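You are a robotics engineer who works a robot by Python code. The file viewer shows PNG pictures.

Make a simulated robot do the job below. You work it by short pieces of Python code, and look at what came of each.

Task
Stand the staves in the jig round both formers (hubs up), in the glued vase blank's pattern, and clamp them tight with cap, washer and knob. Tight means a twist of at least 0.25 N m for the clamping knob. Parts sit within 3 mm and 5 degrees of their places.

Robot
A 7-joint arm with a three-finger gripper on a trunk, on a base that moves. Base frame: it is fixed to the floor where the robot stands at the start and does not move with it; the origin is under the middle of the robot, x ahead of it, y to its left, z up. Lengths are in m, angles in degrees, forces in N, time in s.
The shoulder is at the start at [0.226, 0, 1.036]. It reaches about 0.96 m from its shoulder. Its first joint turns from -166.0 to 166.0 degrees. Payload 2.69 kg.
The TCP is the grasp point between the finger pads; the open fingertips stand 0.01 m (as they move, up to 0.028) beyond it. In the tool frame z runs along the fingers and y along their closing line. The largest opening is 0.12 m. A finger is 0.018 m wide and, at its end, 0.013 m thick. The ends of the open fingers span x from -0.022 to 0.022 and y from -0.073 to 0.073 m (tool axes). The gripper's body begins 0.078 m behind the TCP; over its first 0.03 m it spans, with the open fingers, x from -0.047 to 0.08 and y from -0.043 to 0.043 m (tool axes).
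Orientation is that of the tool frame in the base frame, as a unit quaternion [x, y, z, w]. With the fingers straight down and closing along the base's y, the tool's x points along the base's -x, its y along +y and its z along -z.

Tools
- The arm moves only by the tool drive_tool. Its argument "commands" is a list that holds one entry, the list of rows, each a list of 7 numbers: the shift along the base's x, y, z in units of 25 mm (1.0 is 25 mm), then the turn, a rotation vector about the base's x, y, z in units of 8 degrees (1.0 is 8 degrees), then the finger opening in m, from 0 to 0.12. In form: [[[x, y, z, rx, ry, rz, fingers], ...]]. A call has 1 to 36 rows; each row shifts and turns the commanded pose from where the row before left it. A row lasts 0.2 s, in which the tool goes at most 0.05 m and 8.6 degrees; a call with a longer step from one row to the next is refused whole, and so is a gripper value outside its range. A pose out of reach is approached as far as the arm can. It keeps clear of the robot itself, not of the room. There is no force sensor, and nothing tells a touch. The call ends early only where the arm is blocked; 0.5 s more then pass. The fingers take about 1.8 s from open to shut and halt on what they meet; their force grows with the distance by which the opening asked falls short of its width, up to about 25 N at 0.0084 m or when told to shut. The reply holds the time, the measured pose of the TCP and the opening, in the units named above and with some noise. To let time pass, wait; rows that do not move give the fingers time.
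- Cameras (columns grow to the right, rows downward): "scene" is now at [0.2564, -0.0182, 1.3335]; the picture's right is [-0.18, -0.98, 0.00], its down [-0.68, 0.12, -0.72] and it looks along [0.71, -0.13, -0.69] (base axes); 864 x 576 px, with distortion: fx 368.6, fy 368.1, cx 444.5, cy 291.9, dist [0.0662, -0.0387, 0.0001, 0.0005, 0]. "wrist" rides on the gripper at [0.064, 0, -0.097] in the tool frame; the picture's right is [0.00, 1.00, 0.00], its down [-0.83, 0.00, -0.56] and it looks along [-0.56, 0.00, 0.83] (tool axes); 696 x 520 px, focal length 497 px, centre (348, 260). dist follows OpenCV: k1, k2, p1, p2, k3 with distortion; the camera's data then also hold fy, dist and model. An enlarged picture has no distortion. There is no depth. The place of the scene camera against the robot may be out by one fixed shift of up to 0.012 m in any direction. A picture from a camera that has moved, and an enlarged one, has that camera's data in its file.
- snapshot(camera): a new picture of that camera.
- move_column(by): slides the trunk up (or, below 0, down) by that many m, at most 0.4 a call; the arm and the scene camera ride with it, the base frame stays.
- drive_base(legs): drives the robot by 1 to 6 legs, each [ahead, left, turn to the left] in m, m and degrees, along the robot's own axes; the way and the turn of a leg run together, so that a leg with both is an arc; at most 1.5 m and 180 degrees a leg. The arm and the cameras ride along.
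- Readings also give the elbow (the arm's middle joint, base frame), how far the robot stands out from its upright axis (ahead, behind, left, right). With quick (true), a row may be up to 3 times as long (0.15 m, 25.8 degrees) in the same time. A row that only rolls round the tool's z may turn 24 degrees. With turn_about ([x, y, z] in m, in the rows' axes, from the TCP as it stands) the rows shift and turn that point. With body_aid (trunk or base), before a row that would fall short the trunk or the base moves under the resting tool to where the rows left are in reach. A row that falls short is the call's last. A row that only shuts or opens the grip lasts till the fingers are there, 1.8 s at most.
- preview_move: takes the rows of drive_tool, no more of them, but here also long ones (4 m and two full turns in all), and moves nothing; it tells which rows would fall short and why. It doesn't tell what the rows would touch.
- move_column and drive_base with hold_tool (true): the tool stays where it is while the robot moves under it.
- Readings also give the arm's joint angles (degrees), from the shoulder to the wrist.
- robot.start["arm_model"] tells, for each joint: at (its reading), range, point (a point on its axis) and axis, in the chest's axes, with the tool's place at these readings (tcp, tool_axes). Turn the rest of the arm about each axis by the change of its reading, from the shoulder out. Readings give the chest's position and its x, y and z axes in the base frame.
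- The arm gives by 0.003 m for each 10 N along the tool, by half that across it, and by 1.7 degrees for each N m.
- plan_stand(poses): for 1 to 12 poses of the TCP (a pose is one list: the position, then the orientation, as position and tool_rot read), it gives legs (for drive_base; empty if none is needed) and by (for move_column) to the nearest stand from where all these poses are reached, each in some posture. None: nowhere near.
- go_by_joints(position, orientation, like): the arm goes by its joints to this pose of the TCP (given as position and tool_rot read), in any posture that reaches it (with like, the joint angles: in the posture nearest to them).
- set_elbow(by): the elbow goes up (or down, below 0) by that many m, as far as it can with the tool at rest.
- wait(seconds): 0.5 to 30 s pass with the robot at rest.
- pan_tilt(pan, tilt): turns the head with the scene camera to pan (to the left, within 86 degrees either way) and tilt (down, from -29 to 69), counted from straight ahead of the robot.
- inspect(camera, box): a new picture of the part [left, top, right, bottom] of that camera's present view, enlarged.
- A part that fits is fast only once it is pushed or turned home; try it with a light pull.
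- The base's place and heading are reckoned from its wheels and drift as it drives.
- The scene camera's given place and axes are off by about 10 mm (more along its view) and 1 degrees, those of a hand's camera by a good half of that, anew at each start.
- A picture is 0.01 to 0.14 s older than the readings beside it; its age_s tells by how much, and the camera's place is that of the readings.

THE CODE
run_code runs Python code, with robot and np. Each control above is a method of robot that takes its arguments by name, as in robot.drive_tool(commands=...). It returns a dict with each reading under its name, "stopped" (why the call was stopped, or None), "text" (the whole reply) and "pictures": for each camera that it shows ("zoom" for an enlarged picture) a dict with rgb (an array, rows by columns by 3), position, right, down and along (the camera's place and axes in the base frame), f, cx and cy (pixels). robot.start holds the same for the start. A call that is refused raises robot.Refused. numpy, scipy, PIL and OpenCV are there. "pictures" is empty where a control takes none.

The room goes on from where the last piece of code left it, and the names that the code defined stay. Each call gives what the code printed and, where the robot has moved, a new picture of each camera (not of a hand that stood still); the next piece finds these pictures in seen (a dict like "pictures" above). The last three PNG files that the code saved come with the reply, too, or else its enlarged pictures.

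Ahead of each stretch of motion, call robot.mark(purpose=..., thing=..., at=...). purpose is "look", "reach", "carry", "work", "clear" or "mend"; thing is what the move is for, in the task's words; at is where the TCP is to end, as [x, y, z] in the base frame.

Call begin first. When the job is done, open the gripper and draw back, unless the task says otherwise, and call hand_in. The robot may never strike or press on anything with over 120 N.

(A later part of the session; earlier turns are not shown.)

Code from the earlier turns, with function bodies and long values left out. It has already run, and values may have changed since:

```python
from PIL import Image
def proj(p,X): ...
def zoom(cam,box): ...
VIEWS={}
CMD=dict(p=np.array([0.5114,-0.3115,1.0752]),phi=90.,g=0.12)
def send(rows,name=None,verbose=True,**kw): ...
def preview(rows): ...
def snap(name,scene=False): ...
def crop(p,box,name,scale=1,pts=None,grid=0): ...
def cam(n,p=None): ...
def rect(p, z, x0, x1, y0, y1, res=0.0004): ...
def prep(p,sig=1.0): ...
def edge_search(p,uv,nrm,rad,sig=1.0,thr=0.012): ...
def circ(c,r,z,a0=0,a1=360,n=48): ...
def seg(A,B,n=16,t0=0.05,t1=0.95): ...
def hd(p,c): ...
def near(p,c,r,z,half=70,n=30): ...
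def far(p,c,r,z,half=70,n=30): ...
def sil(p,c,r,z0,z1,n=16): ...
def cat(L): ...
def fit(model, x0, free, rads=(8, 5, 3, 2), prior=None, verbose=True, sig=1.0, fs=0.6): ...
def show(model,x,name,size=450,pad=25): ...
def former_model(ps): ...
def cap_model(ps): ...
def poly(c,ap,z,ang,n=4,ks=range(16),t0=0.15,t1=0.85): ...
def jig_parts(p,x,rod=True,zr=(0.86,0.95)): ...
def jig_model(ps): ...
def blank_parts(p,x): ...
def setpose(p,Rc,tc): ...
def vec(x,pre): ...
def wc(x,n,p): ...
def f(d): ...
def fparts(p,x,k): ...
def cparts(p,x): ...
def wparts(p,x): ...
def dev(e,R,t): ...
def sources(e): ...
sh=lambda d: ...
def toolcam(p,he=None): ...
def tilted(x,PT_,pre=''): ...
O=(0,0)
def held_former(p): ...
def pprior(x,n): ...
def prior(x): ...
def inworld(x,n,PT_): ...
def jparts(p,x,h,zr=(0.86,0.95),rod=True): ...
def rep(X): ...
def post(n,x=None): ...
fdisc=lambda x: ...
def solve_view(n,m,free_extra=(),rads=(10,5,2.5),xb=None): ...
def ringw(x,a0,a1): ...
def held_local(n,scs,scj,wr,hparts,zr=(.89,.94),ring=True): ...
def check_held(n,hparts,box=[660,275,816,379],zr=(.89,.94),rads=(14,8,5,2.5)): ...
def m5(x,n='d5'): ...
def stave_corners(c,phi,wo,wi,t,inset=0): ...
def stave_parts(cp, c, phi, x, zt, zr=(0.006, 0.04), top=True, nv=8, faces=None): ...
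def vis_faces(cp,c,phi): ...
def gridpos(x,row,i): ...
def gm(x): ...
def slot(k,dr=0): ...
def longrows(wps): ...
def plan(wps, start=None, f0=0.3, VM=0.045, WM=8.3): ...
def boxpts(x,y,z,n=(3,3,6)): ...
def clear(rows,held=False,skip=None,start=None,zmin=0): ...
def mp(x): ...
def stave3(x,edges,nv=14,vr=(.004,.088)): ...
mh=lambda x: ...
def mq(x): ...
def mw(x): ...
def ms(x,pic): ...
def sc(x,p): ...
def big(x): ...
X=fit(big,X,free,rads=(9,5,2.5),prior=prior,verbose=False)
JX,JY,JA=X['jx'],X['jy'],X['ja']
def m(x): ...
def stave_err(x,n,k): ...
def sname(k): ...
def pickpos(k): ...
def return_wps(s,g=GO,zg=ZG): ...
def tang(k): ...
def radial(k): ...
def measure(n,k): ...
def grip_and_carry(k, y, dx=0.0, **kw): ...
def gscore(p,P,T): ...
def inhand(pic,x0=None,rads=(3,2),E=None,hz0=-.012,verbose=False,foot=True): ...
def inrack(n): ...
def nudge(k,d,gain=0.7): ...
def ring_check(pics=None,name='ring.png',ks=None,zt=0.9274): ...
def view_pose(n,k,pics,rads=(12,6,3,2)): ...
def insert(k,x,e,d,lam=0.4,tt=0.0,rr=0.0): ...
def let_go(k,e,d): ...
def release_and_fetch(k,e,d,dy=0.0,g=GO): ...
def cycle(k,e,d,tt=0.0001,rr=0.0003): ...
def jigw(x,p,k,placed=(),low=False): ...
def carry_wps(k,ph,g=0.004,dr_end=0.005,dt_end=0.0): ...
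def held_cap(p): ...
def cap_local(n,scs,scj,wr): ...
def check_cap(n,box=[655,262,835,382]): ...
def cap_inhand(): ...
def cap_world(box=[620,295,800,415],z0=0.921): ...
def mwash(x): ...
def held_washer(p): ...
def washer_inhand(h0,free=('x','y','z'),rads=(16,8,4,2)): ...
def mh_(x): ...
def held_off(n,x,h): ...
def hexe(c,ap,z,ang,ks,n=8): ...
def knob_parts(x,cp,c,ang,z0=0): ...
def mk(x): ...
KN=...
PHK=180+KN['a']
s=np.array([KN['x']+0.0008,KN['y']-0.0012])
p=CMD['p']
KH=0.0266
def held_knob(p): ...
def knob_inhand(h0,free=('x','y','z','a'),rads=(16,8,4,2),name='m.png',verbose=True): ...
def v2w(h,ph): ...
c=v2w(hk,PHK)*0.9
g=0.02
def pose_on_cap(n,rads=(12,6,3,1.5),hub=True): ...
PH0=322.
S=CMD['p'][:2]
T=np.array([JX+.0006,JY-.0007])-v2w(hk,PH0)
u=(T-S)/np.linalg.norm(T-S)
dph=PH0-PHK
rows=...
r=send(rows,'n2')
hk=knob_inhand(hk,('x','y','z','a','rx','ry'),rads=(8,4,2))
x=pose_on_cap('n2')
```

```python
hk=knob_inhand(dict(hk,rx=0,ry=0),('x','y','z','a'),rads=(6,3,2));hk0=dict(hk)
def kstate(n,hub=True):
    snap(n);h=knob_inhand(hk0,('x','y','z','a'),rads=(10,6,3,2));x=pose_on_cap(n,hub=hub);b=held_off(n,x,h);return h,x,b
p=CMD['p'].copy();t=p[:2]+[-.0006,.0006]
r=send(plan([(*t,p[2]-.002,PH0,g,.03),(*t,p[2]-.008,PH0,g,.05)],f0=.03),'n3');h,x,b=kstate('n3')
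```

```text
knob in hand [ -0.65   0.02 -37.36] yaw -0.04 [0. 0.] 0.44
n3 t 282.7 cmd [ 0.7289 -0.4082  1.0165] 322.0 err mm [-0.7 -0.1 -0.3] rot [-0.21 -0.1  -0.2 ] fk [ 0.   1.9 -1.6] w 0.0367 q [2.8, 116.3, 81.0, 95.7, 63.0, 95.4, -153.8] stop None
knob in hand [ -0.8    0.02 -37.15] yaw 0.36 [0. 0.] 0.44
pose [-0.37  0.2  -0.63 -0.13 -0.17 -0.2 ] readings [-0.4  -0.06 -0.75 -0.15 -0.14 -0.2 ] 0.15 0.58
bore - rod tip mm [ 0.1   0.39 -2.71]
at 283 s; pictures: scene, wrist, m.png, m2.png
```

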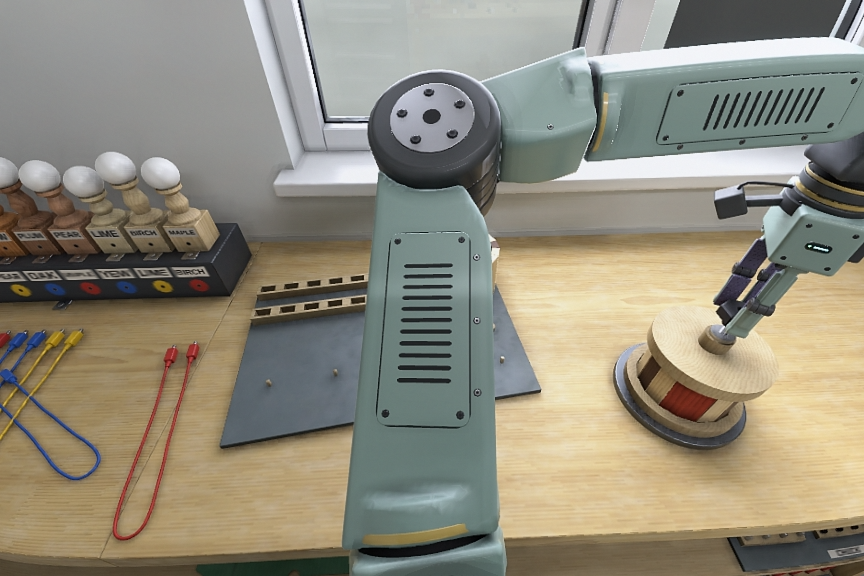

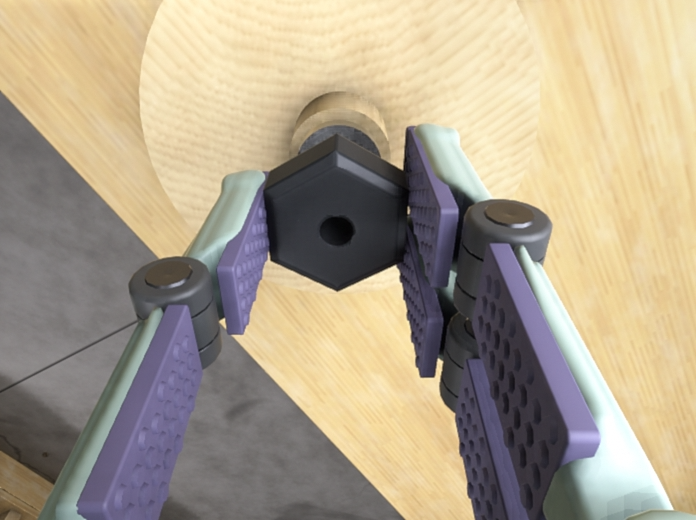

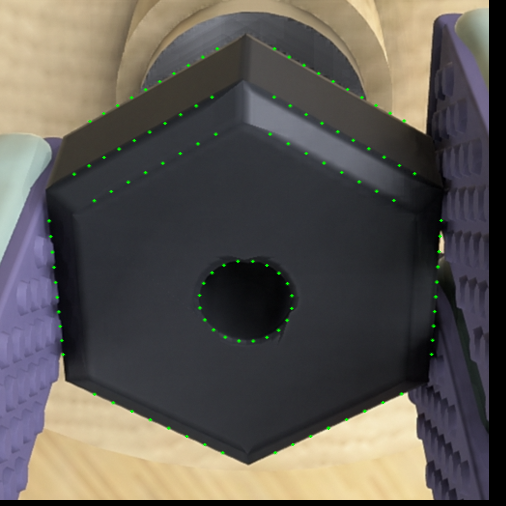

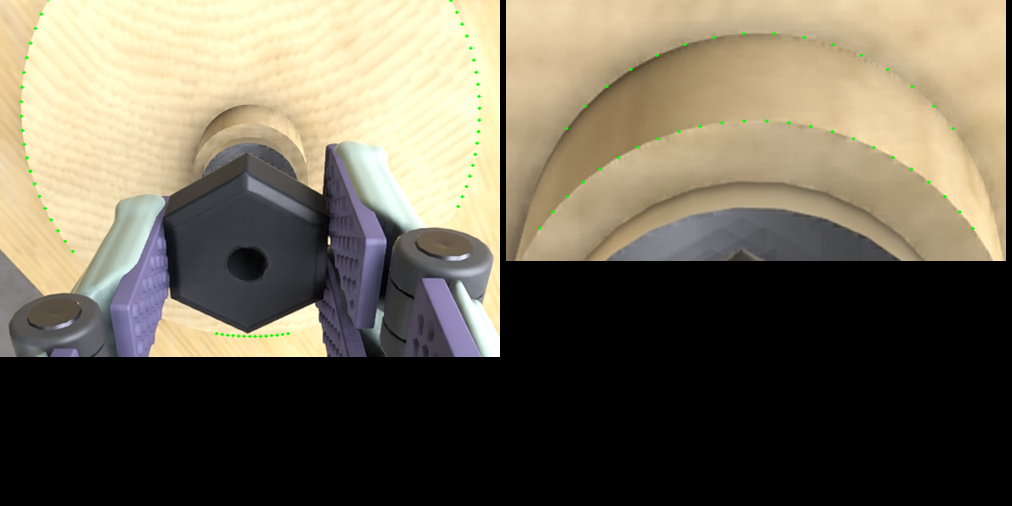

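```python
def kquick(n):
    snap(n);z=zoom('wrist',[225,120,455,305]);m=held_knob(toolcam(z))
    h=fit(m,dict(hk0,x=-.0004,z=-.0377),['y','z','a'],rads=(12,6,3,2),verbose=False);x=pose_on_cap(n)
    zb=CMD['p'][2]+x[n+'_2']+h['z'];print('  in hand z',round(h['z']*1e3,2),'yaw',round(h['a'],2),'| knob foot above washer mm',round((zb-.9622)*1e3,2));return h,x,zb
h,x,zb=kquick('n3')
for i in range(2):
    p=CMD['p'].copy();r=send(plan([(p[0],p[1]-.0001,p[2]-.006,PH0,g,.06)],f0=.06),'n4%d'%i);h2,x,zb=kquick('n4%d'%i)
    if x['n4%d_2'%i]>.0012 or h2['z']-h['z']>.0008: break
Image.fromarray(zoom('scene',[660,280,804,376])['rgb']).save('s.png')
```

```text
pose [-0.37  0.21 -0.63 -0.14 -0.17 -0.2 ] readings [-0.4  -0.06 -0.75 -0.15 -0.14 -0.2 ] 0.15 0.54
  in hand z -37.71 yaw -0.12 | knob foot above washer mm 15.96
n40 t 283.6 cmd [ 0.7289 -0.4083  1.0105] 322.0 err mm [-2.   0.4  0.8] rot [-0.16 -0.2  -0.2 ] fk [-0.2  1.7 -1. ] w 0.0367 q [2.8, 116.0, 81.4, 96.2, 63.4, 94.9, -154.0] stop None
pose [-0.5   0.2   0.19 -0.12 -0.23 -0.23] readings [-0.64 -0.02 -0.22 -0.13 -0.22 -0.23] 0.14 0.61
  in hand z -37.7 yaw -0.14 | knob foot above washer mm 10.79
n41 t 284.4 cmd [ 0.7289 -0.4084  1.0045] 322.0 err mm [ 0.8 -0.3  0.7] rot [-0.05 -0.15 -0.2 ] fk [ 0.5  1.9 -0.6] w 0.0367 q [2.7, 115.6, 81.8, 96.6, 63.7, 94.4, -154.1] stop None
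pose [-0.02  0.24  0.17 -0.06 -0.14 -0.17] readings [ 0.26 -0.07 -0.24 -0.07 -0.15 -0.17] 0.16 0.56
  in hand z -37.64 yaw 0.38 | knob foot above washer mm 4.83
at 284 s; pictures: scene, wrist, m2.png, s.png
```

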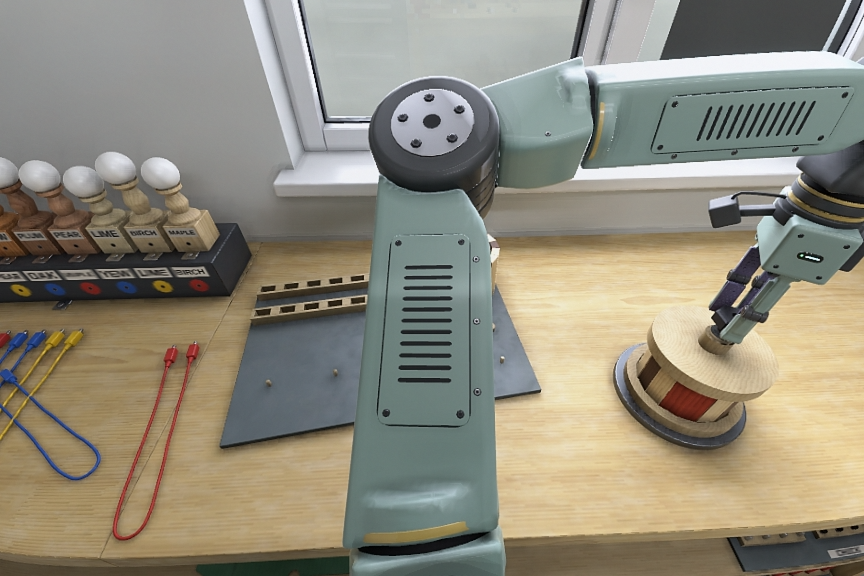

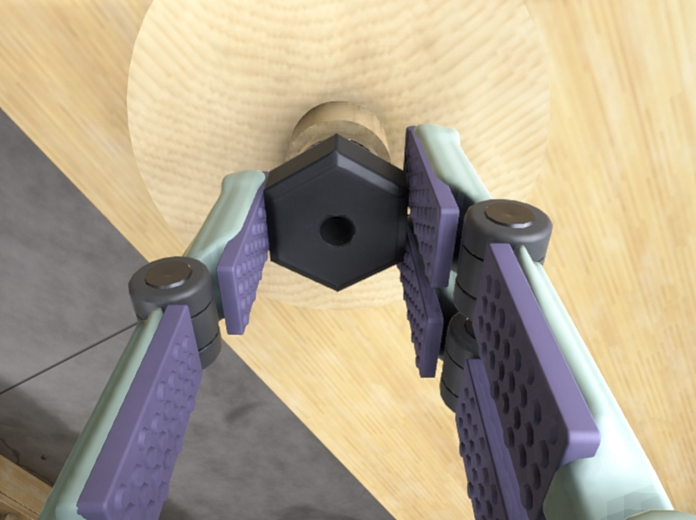

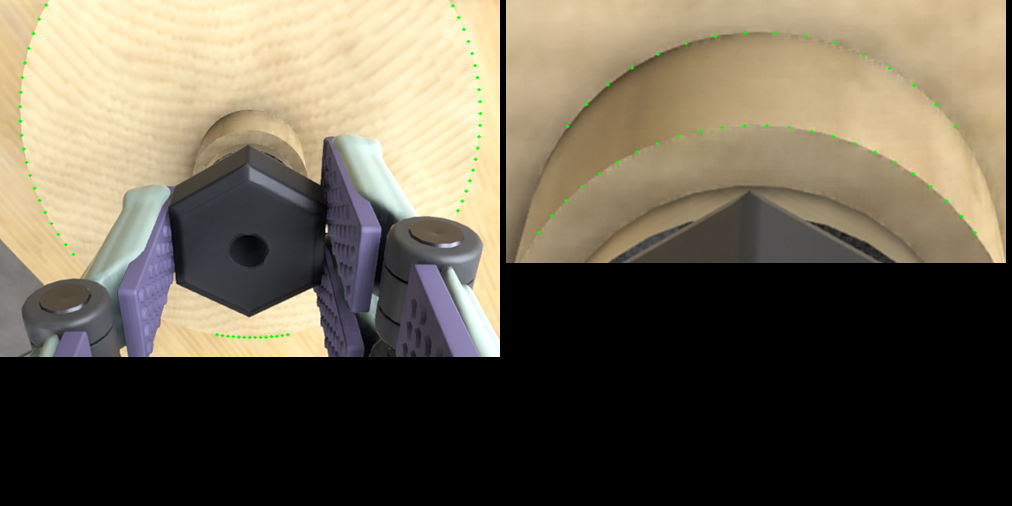

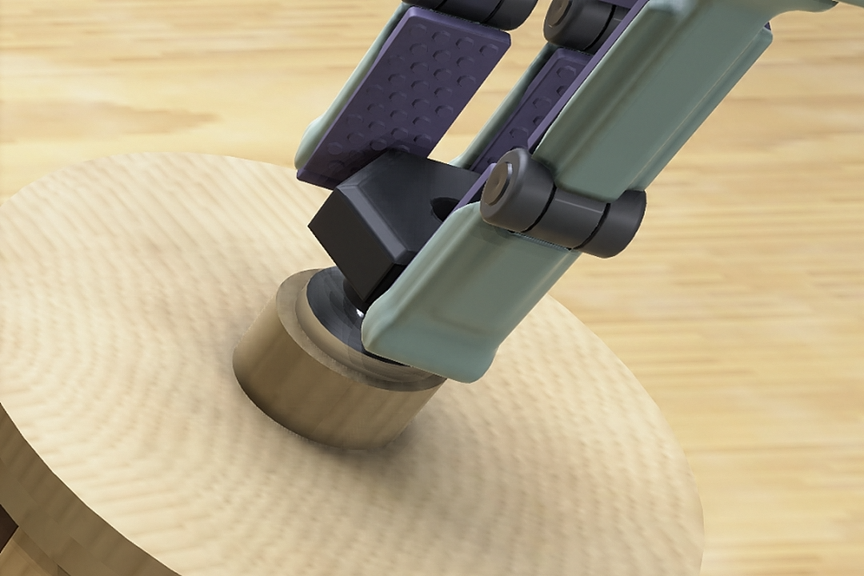

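```python
p=CMD['p'].copy();r=send(plan([(p[0],p[1],p[2]-.0045,PH0,g,.04)],f0=.05),'n5');h2,x,zb=kquick('n5')
Image.fromarray(zoom('scene',[660,285,804,381])['rgb']).save('s.png')
```

```text
n5 t 285.2 cmd [ 0.7289 -0.4084  1.    ] 322.0 err mm [ 0.7 -0.3  5.1] rot [-0.16 -0.2  -0.15] fk [-0.1  1.6  3.5] w 0.0367 q [2.8, 115.6, 81.9, 96.6, 63.8, 94.3, -154.1] stop None
pose [-0.07  0.27  4.67 -0.11 -0.23 -0.18] readings [ 0.2  -0.38  3.47 -0.12 -0.21 -0.18] 0.15 0.66
  in hand z -37.66 yaw 0.15 | knob foot above washer mm 4.81
at 285 s; pictures: scene, wrist, m2.png, s.png
```

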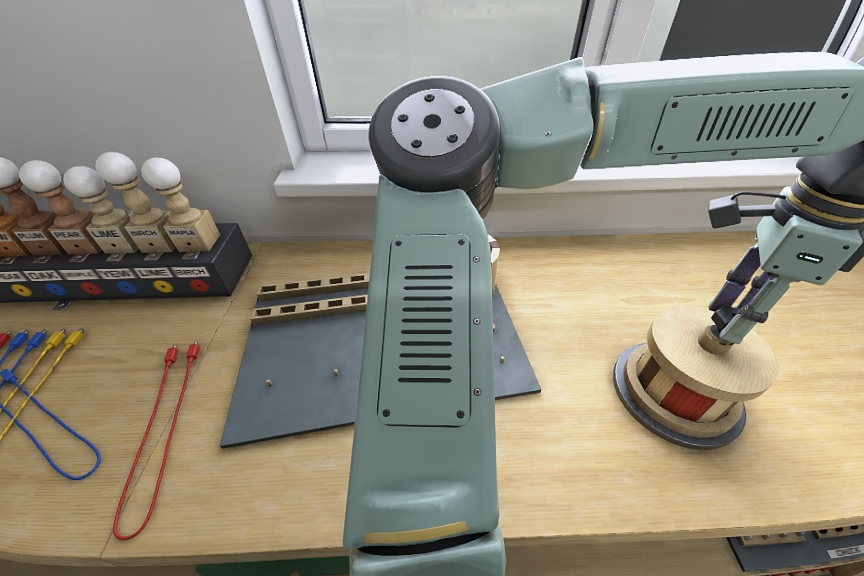

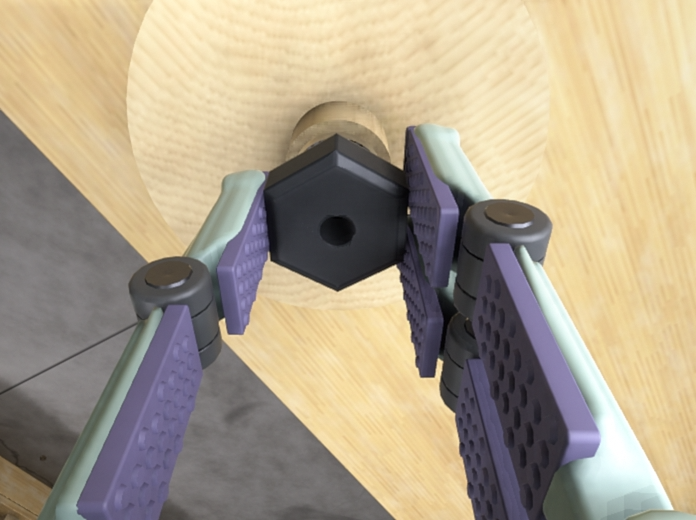

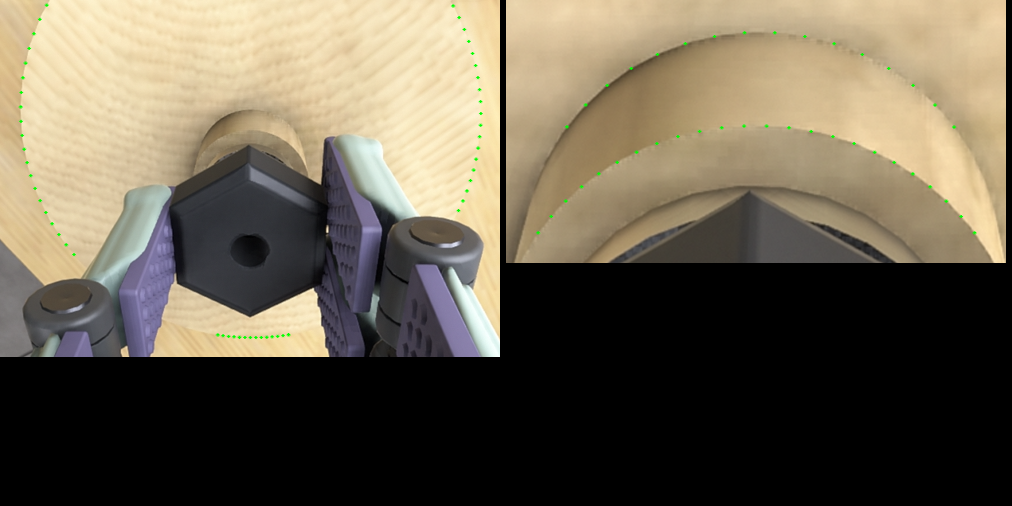

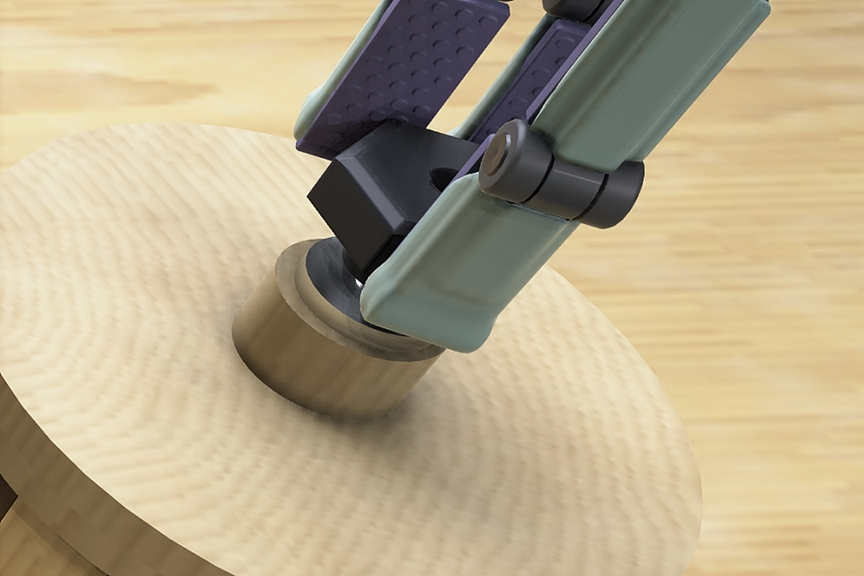

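```python
robot.mark(purpose='work',thing='knob',at=[JX,JY,1.0])
def roll(deg,g,step=22.):
    n=int(np.ceil(abs(deg)/step));return [[0,0,0,0,0,deg/n/8,g]]*n
r=send([[0,0,.002/.025,0,0,-1,g]]+roll(-112,g),'t1');h2,x,zb=kquick('t1')
Image.fromarray(zoom('scene',[620,285,820,455])['rgb']).save('s.png')
```

```text
t1 t 287.0 cmd [ 0.7289 -0.4084  1.002 ] 202.0 err mm [0.8 0.1 2.7] rot [-0.25  0.03  0.27] fk [0.7 2.4 1.4] w 0.0367 q [4.9, 105.5, 73.4, 96.6, 72.2, 103.8, -38.5] stop None
pose [ 0.06  0.87  2.3  -0.22  0.06  0.34] readings [ 0.11  0.49  1.95 -0.22  0.04  0.34] 0.15 0.72
  in hand z -37.64 yaw 0.18 | knob foot above washer mm 4.46
at 287 s; pictures: scene, wrist, m2.png, s.png
```

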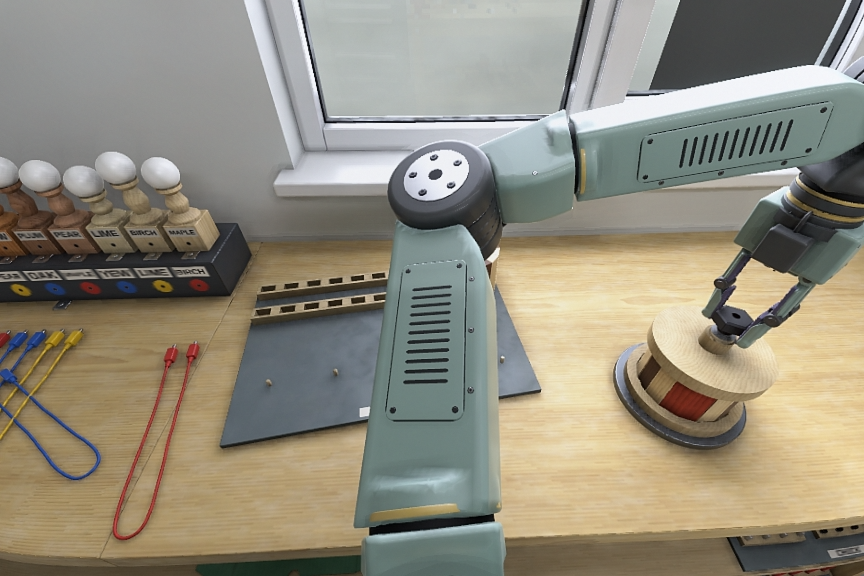

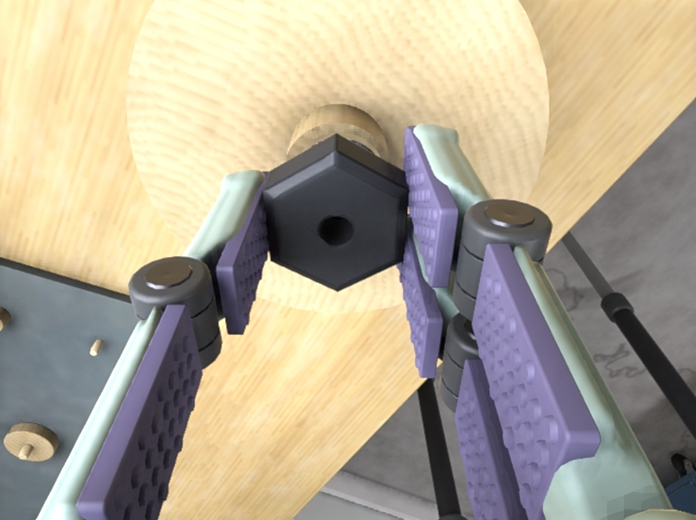

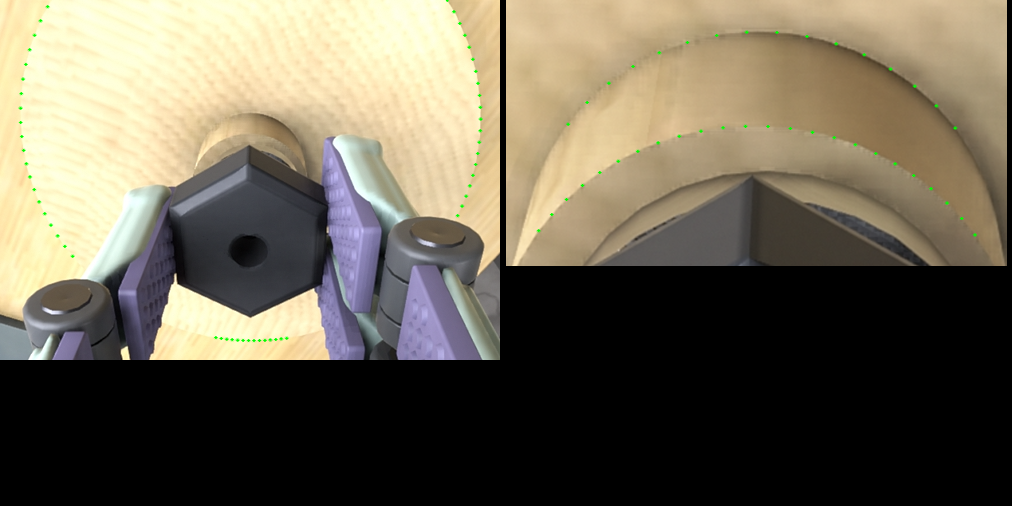

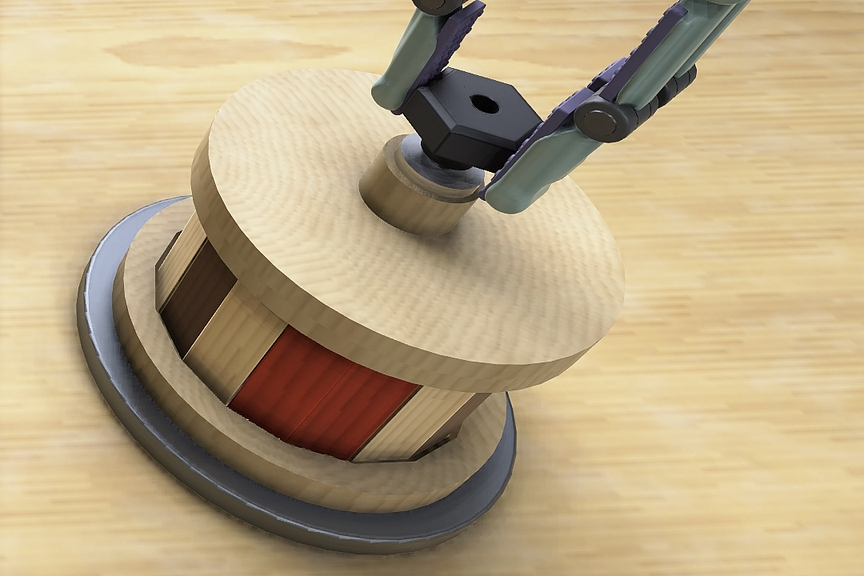

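```python
def gap_view(name='s.png'):
    a=sc(X,zoom('scene',[655,290,799,386]));u,v=proj(a,np.array([JX,JY,.968]))[0]
    im=crop(a,[u-150,v-130,u+150,v+110],None,3);Image.fromarray(np.clip(255*(im/255.)**0.6,0,255).astype(np.uint8)).save(name);return a
a=gap_view()
def mg(x): c=(JX,JY);return [(a,*cat([circ(c,x['rs'],x['zs'],50,190,24)]))]
def mw_(x): c=(x['x'],x['y']);return [(a,*cat([circ(c,.014,x['z'],30,230,30),circ(c,.014,x['z']-.005,50,190,20)]))]
yw=fit(mw_,dict(x=JX,y=JY,z=.9622),['x','y','z'],rads=(4,2),prior=lambda x:[(x['x']-JX)/.0002,(x['y']-JY)/.0002])
yg=fit(mg,dict(rs=.009,zs=.9667),['rs','zs'],rads=(8,4,2))
show(lambda _:[(a,*cat([mg(yg)[0][1:],mw_(yw)[0][1:]]))],None,'m.png',600,pad=40)
r=send(roll(-200,g),'t2');h2,x,zb=kquick('t2')
```

```text
n 45 of 50 med|r| 0.14 {'x': 0.7287, 'y': -0.40804, 'z': 0.96195}
n 22 of 24 med|r| 0.24 {'rs': 0.00882, 'zs': 0.96636}
t2 t 289.4 cmd [ 0.7289 -0.4084  1.002 ] 2.0 err mm [-0.1  0.7  1.1] rot [ 0.09 -0.24  0.11] fk [0.9 1.9 0.7] w 0.0367 q [5.5, 104.6, 72.9, 96.5, 73.2, 105.0, 161.3] stop None
pose [ 0.11  0.13  1.64  0.16 -0.21  0.17] readings [ 0.31  0.39  0.98  0.16 -0.21  0.17] 0.17 0.72
  in hand z -38.06 yaw -0.57 | knob foot above washer mm 3.38
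at 289 s; pictures: scene, wrist, s.png, m.png, m2.png
```

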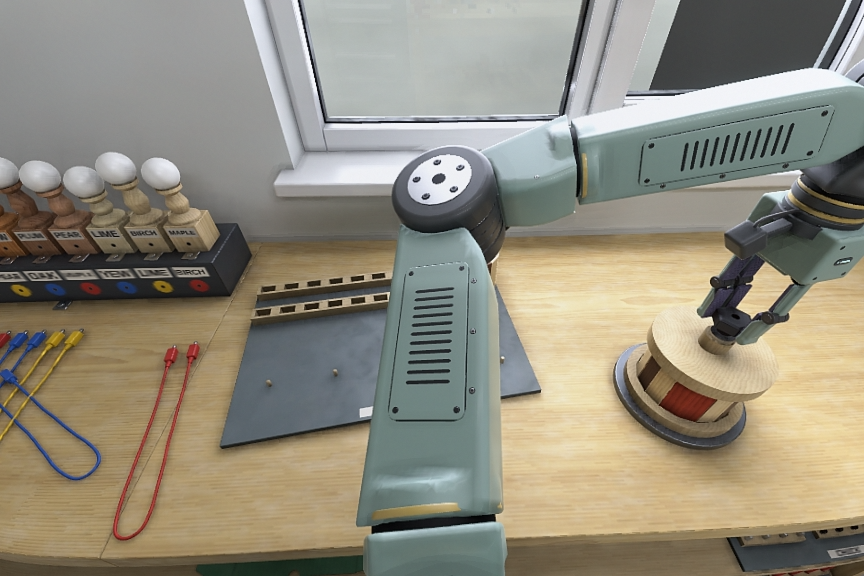

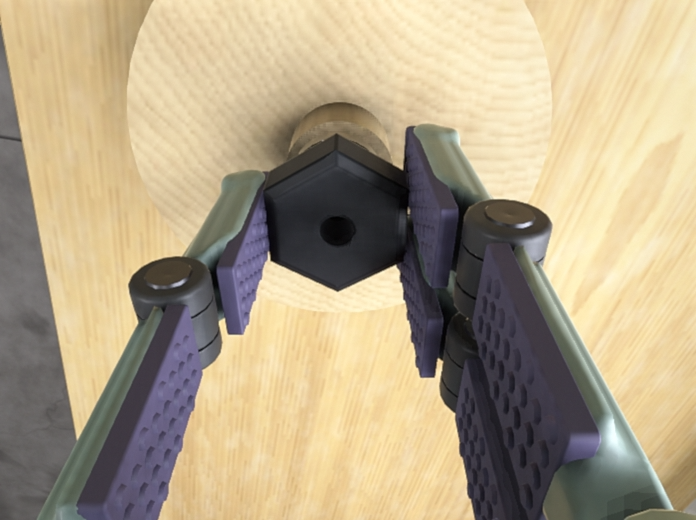

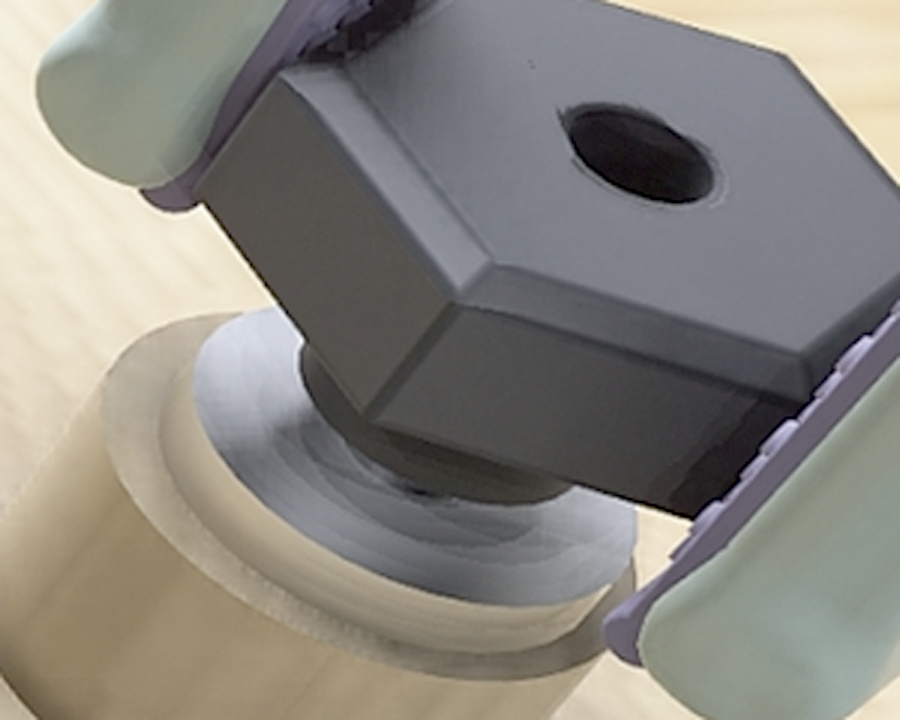

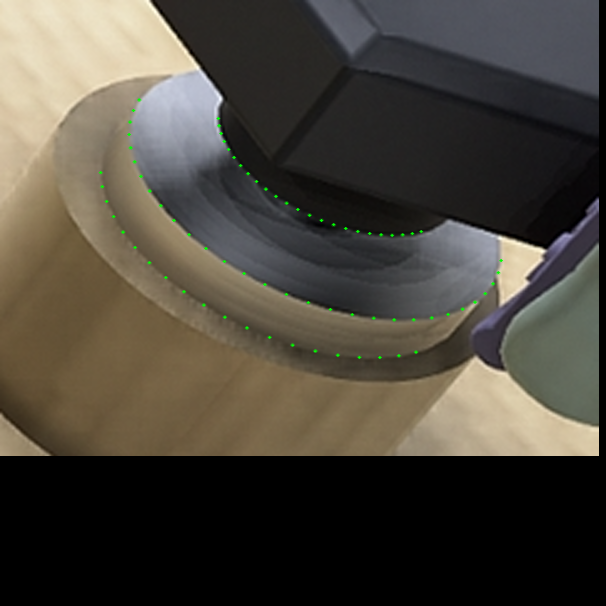

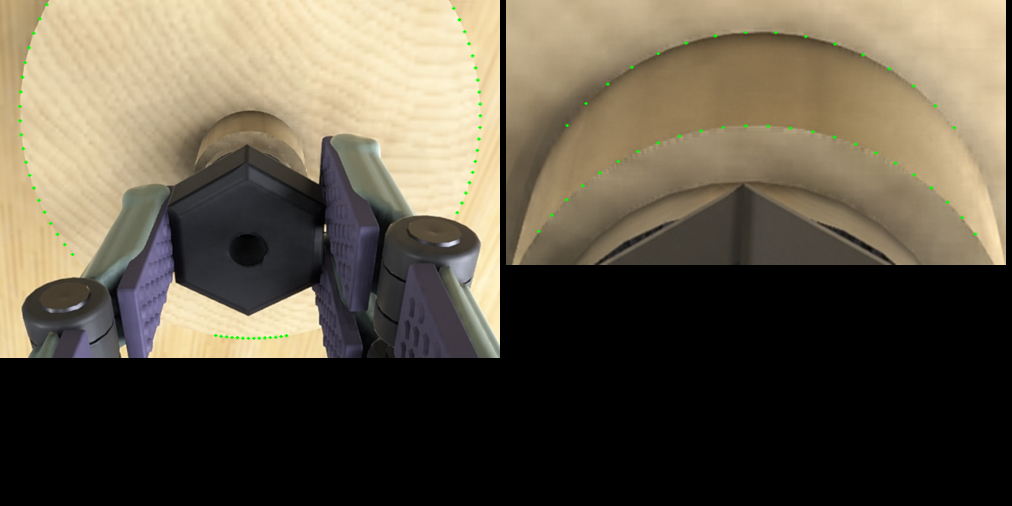

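```python
def eroll(deg,g,step=23.5):
    n=int(np.ceil(abs(deg)/step+1));w=np.ones(n)
    if n>=4:w[0]=.55;w[-1]=.45
    d=w/w.sum()*deg;assert np.abs(d).max()<=24
    return [[0,0,0,0,0,v/8,g] for v in d]
def gap(show_=False):
    global a
    a=sc(X,zoom('scene',[655,290,799,386]));I=None
    zs=np.arange(.9612,.9675,.00005);sco=[sum(gscore(a,*circ((JX,JY),.00882,z,a0,a0+20,6)) for a0 in range(50,190,20)) for z in zs];z=zs[int(np.argmax(sco))]
    print('  gap under the knob mm',round((z-.96195)*1e3,2))
    u,v=proj(a,np.array([JX,JY,.968]))[0];im=crop(a,[u-150,v-130,u+150,v+110],None,2.4,proj(a,circ((JX,JY),.00882,z,50,190,12)[0]));Image.fromarray(np.clip(255*(im/255.)**0.6,0,255).astype(np.uint8)).save('s.png');return z-.96195
GW=0.0475
def unwind(n,deg=300):
    r=send([[0,0,0,0,0,0,GW]]+eroll(deg,GW),n);assert r['stopped'] is None
    snap(n);return knob_inhand(dict(hk0,x=-.0002,z=-.0362),('x','y','z','a'),rads=(20,10,5,2.5))
def wind(n,deg,h,dz=-0.0007):
    c=v2w(h,CMD['phi']);c=np.where(np.abs(c)>.0006,c*.6,0)
    rows=([[c[0]/.025,c[1]/.025,0,0,0,0,0.0425]] if np.any(c) else [])+[[0,0,0,0,0,0,g],[0,0,dz/.025,0,0,-1,g]]+eroll(deg+8,g)
    r=send(rows,n);assert r['stopped'] is None
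    snap(n);return r
g=0.02;h=unwind('u1');assert abs(h['a'])<5 and abs(h['x'])<.002 and abs(h['y'])<.002
r=wind('t3',-300,h);gp=gap()
```

```text
u1 t 293.1 cmd [ 0.7289 -0.4084  1.002 ] 302.0 err mm [ 0.3  0.8 -1.4] rot [-0.11 -0.03  0.05] fk [ 1.9  2.2 -1.8] w 0.047 q [2.9, 113.6, 80.8, 97.0, 65.4, 95.5, -135.2] stop None
knob in hand [ -0.52   0.17 -33.79] yaw 0.55 [0. 0.] 0.54
t3 t 297.2 cmd [ 0.7289 -0.4084  1.0013] 2.0 err mm [ 0.   0.7 -1.1] rot [ 0.08 -0.08 -0.22] fk [0.5 1.6 0.1] w 0.0365 q [4.9, 105.7, 74.0, 96.8, 72.1, 103.5, 161.9] stop None
  gap under the knob mm 3.0
at 297 s; pictures: scene, wrist, m.png, s.png
```

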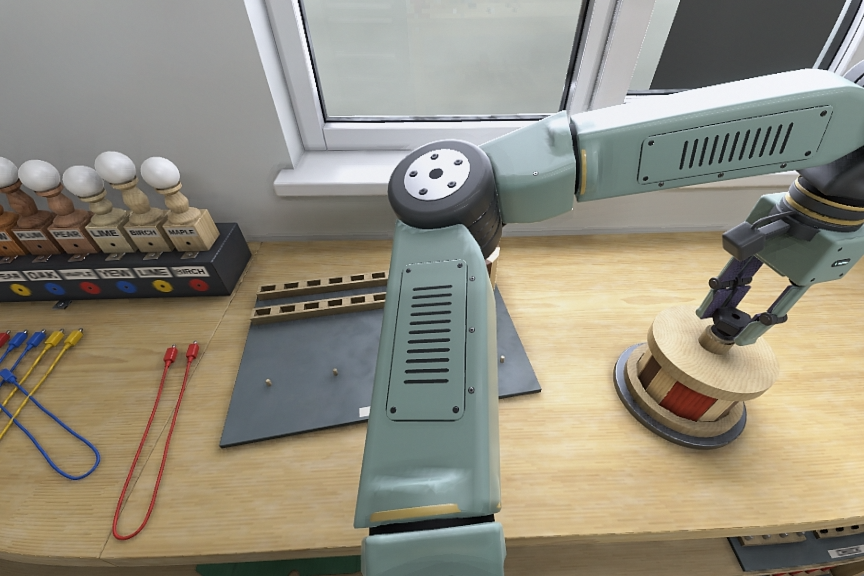

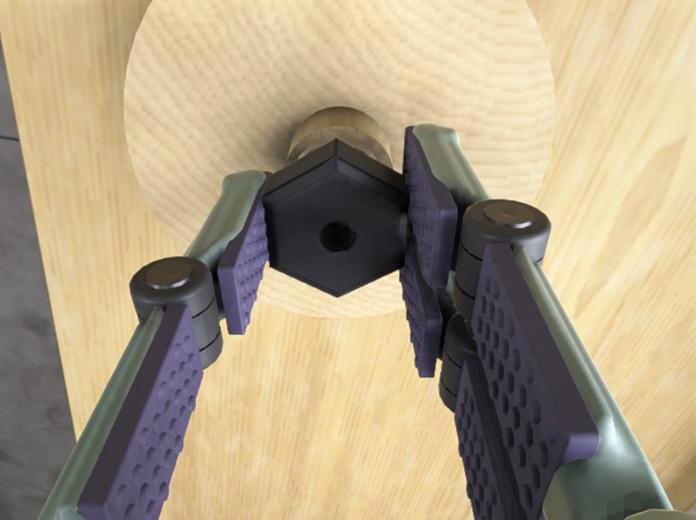

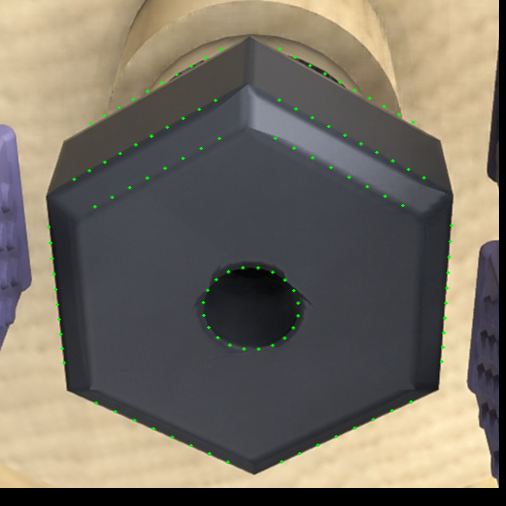

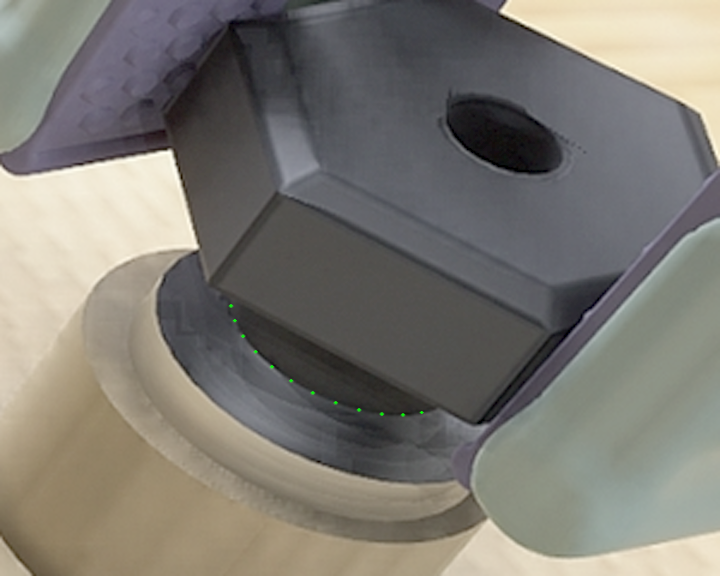

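```python
h=unwind('u2');assert abs(h['a'])<5 and abs(h['x'])<.002 and abs(h['y'])<.002
r=wind('t4',-300,h);gp=gap()
if gp>0.0015:
    h=unwind('u3');assert abs(h['a'])<5 and abs(h['x'])<.002 and abs(h['y'])<.002
    r=wind('t5',-300,h);gp=gap()
```

```text
u2 t 300.8 cmd [ 0.7289 -0.4084  1.0013] 302.0 err mm [-1.2  0.1 -1.1] rot [-0.19 -0.17  0.16] fk [ 1.2  0.3 -0.9] w 0.0473 q [3.3, 112.1, 79.5, 96.9, 66.7, 96.9, -136.0] stop None
knob in hand [ -1.21  -0.18 -35.03] yaw 0.21 [0. 0.] 0.44
t4 t 305.8 cmd [ 0.7294 -0.4079  1.0006] 2.0 err mm [-0.7  0.1 -0.6] rot [ 0.09 -0.24 -0.06] fk [ 0.4  1.3 -0.8] w 0.0362 q [5.4, 104.3, 73.0, 96.8, 73.3, 104.8, 161.4] stop None
  gap under the knob mm 2.15
u3 t 310.4 cmd [ 0.7294 -0.4079  1.0006] 302.0 err mm [ 0.7  2.4 -1.4] rot [ 0.    0.   -0.06] fk [ 1.7  0.8 -0.5] w 0.0472 q [2.7, 113.5, 80.7, 97.1, 65.4, 95.5, -135.1] stop None
knob in hand [  0.63   0.75 -35.02] yaw -0.1 [0. 0.] 0.46
t5 t 314.9 cmd [ 0.7294 -0.4085  0.9999] 2.0 err mm [-0.3  1.5 -1.8] rot [0.24 0.09 0.11] fk [-0.2  2.4 -1. ] w 0.0361 q [5.0, 105.4, 74.1, 96.9, 72.3, 103.5, 161.7] stop None
  gap under the knob mm 0.75
at 315 s; pictures: scene, wrist, m.png, s.png
```

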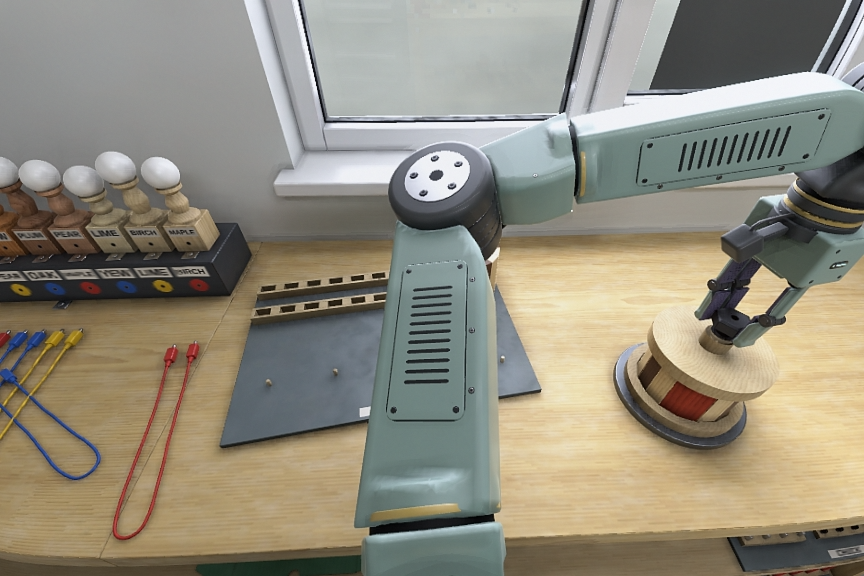

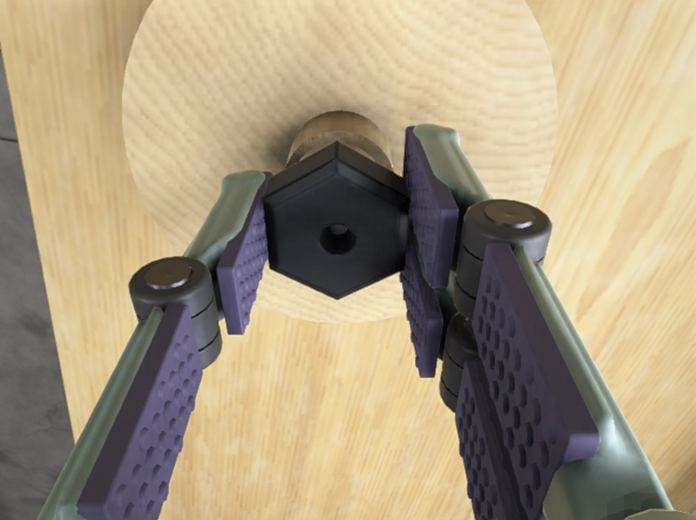

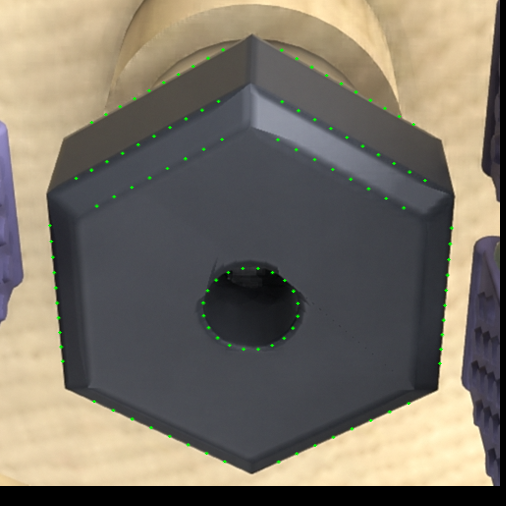

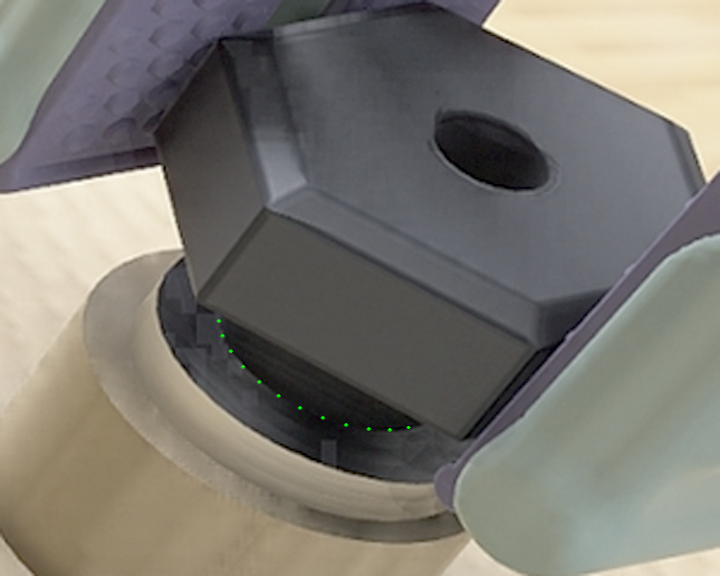

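```python
h=unwind('u4');assert abs(h['a'])<5 and abs(h['x'])<.002 and abs(h['y'])<.002
h['x']=h['y']=0
def tq(n):
    hh=knob_inhand(dict(hk0,x=-.0002,z=-.0355),('x','y','z','a'),rads=(14,7,3,2),verbose=False);s=sources(VIEWS[n]);lag=np.degrees(post(n)[5])
    print('   phi',round(CMD['phi'],1),'wrist lag',round(lag,2),[round(float(np.degrees(v[5])),2) for v in s],'knob yaw in hand',round(hh['a'],2),'width',VIEWS[n]['r']['gripper_width']);return lag,hh['a']
r=wind('t6',-130,h,dz=-.0003);lag,ya=tq('t6');gp=gap()
i=0
while lag<0.45 and ya<1.2 and CMD['phi']>25:
    i+=1;n='t6_%d'%i;r=send([[0,0,0,0,0,-10/8,g]]*2,n,verbose=False);snap(n);lag,ya=tq(n)
gp=gap()
```

```text
u4 t 318.8 cmd [ 0.7294 -0.4085  0.9999] 302.0 err mm [-0.4  1.7 -0.1] rot [-0.08 -0.14  0.3 ] fk [1.6 0.9 0.5] w 0.0474 q [3.1, 112.1, 79.4, 96.9, 66.8, 96.9, -136.0] stop None
knob in hand [  0.33  -0.19 -35.62] yaw -0.69 [0. 0.] 0.43
t6 t 321.4 cmd [ 0.7294 -0.4085  0.9996] 172.0 err mm [-0.3 -0.2 -0.9] rot [0.   0.   0.13] fk [ 1.1  1.1 -1. ] w 0.0365 q [5.0, 105.1, 73.9, 96.8, 72.5, 103.6, -8.3] stop None
   phi 172.0 wrist lag 0.1 [0.13, 0.03, 0.36] knob yaw in hand -0.28 width 0.0365
  gap under the knob mm 0.45
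   phi 152.0 wrist lag 0.16 [0.1, 0.19, 0.43] knob yaw in hand -0.17 width 0.0365
   phi 132.0 wrist lag -0.31 [-0.42, -0.34, -0.08] knob yaw in hand -0.35 width 0.0365
   phi 112.0 wrist lag -0.06 [-0.1, -0.08, 0.18] knob yaw in hand -0.75 width 0.0365
   phi 92.0 wrist lag -0.07 [-0.05, -0.1, 0.13] knob yaw in hand -0.66 width 0.0365
   phi 72.0 wrist lag 0.12 [0.17, 0.04, 0.36] knob yaw in hand -0.8 width 0.0365
   phi 52.0 wrist lag 0.32 [0.19, 0.39, 0.62] knob yaw in hand -0.35 width 0.0365
   phi 32.0 wrist lag 0.59 [0.61, 0.63, 0.89] knob yaw in hand 0.18 width 0.036
  gap under the knob mm 0.1
at 327 s; pictures: scene, wrist, m.png, s.png
```

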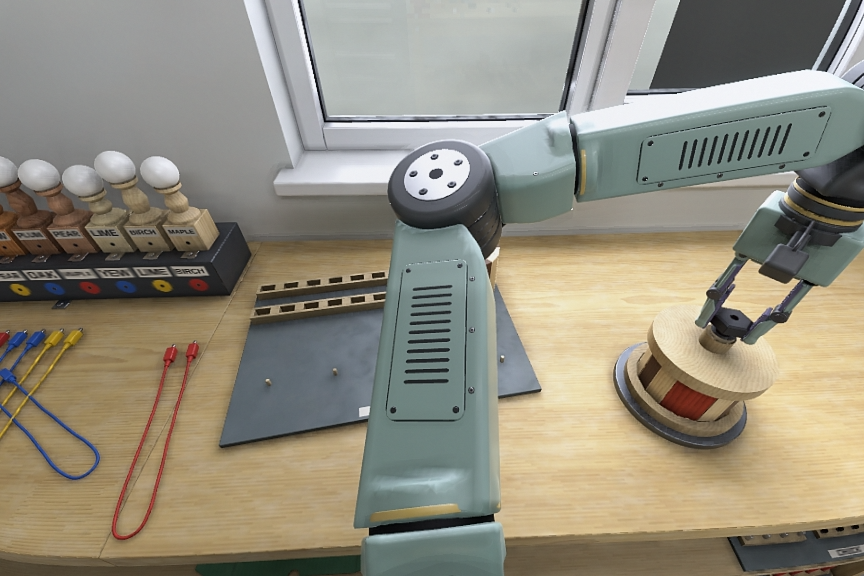

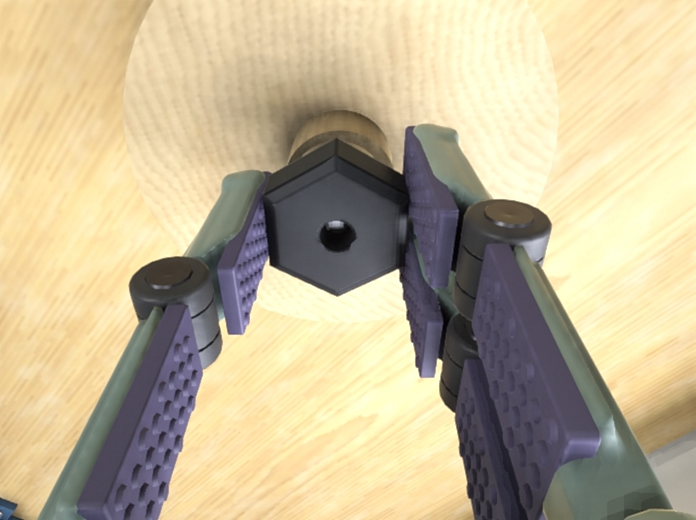

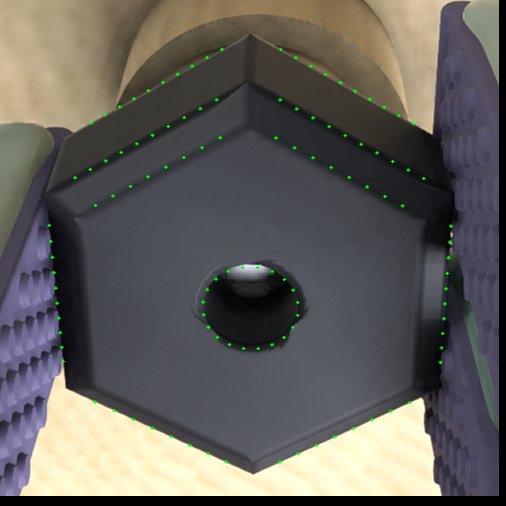

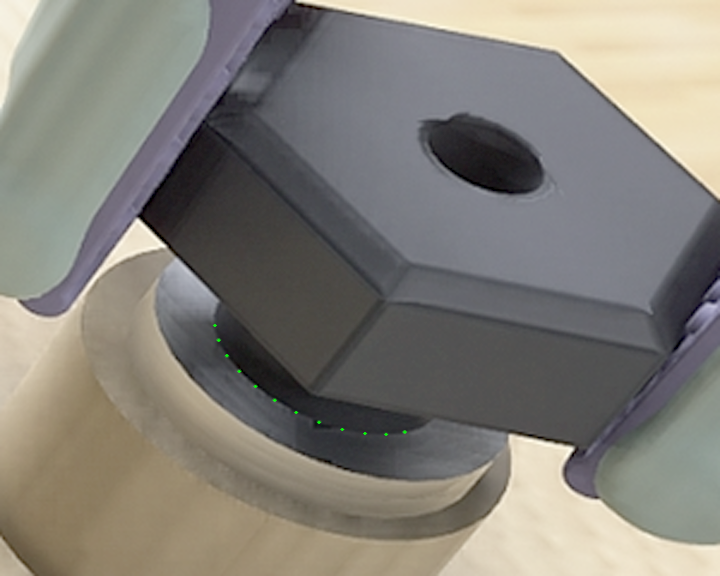

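```python
def jig_check(name='j.png'):
    a=sc(X,zoom('scene',[600,300,800,455]))
    def m(x):
        c=(x['x'],x['y']);L=[circ(c,X['jro'],X['jz'],42,202,40),circ(c,X['pr'],X['pz'],42,202,30),poly(c,X['jap'],X['jz'],x['a'],ks=range(3,10),n=6)]
        return [(a,*cat(L))]
    y=fit(m,dict(x=JX,y=JY,a=JA),['x','y','a'],rads=(6,3,2),verbose=False);print('jig shift mm',round((y['x']-JX)*1e3,2),round((y['y']-JY)*1e3,2),'turn',round(y['a']-JA,2),round(y['_in'],2));show(m,y,name,800,pad=30)
jig_check()
for i in range(2):
    n='t7_%d'%i;r=send([[0,0,0,0,0,-6.5/8,g]]*2,n,verbose=False);snap(n);lag,ya=tq(n)
    if lag>1.4 or ya>3: break
print(r['text']);jig_check()
```

```text
jig shift mm -0.01 -0.12 turn -0.1 0.81
   phi 19.0 wrist lag 0.69 [0.7, 0.82, 0.97] knob yaw in hand 1.11 width 0.0366
   phi 6.0 wrist lag 1.36 [1.54, 1.47, 1.68] knob yaw in hand 2.26 width 0.0367
time: 328.2
position: [0.7285, -0.4079, 0.9987]
tool_rot: [0.659, 0.752, -0.001, -0.002]
gripper_width: 0.0367
joint angles: [4.6, 106.1, 74.8, 96.9, 71.5, 102.4, 156.7]
elbow: [0.7948, -0.0613, 1.1451]
joints allow a turn about the tool's z of: [10.0, -330.0]
trunk travel left (down, up): [-0.613, 0.0]
robot x, y, heading: [0.2311, 0.0034, -0.2]
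stands out: [0.633, 0.306, 0.306, 0.455]
chest position: [0.3525, -0.0007, 1.0364]
chest axes: [[1.0, -0.0022, 0.0], [0.0022, 1.0, 0.0003], [0.0, -0.0003, 1.0]]
head pan, tilt: [-10.2, 43.6]
jig shift mm 0.05 -0.25 turn -0.01 0.77
at 328 s; pictures: scene, wrist, m.png, j.png
```

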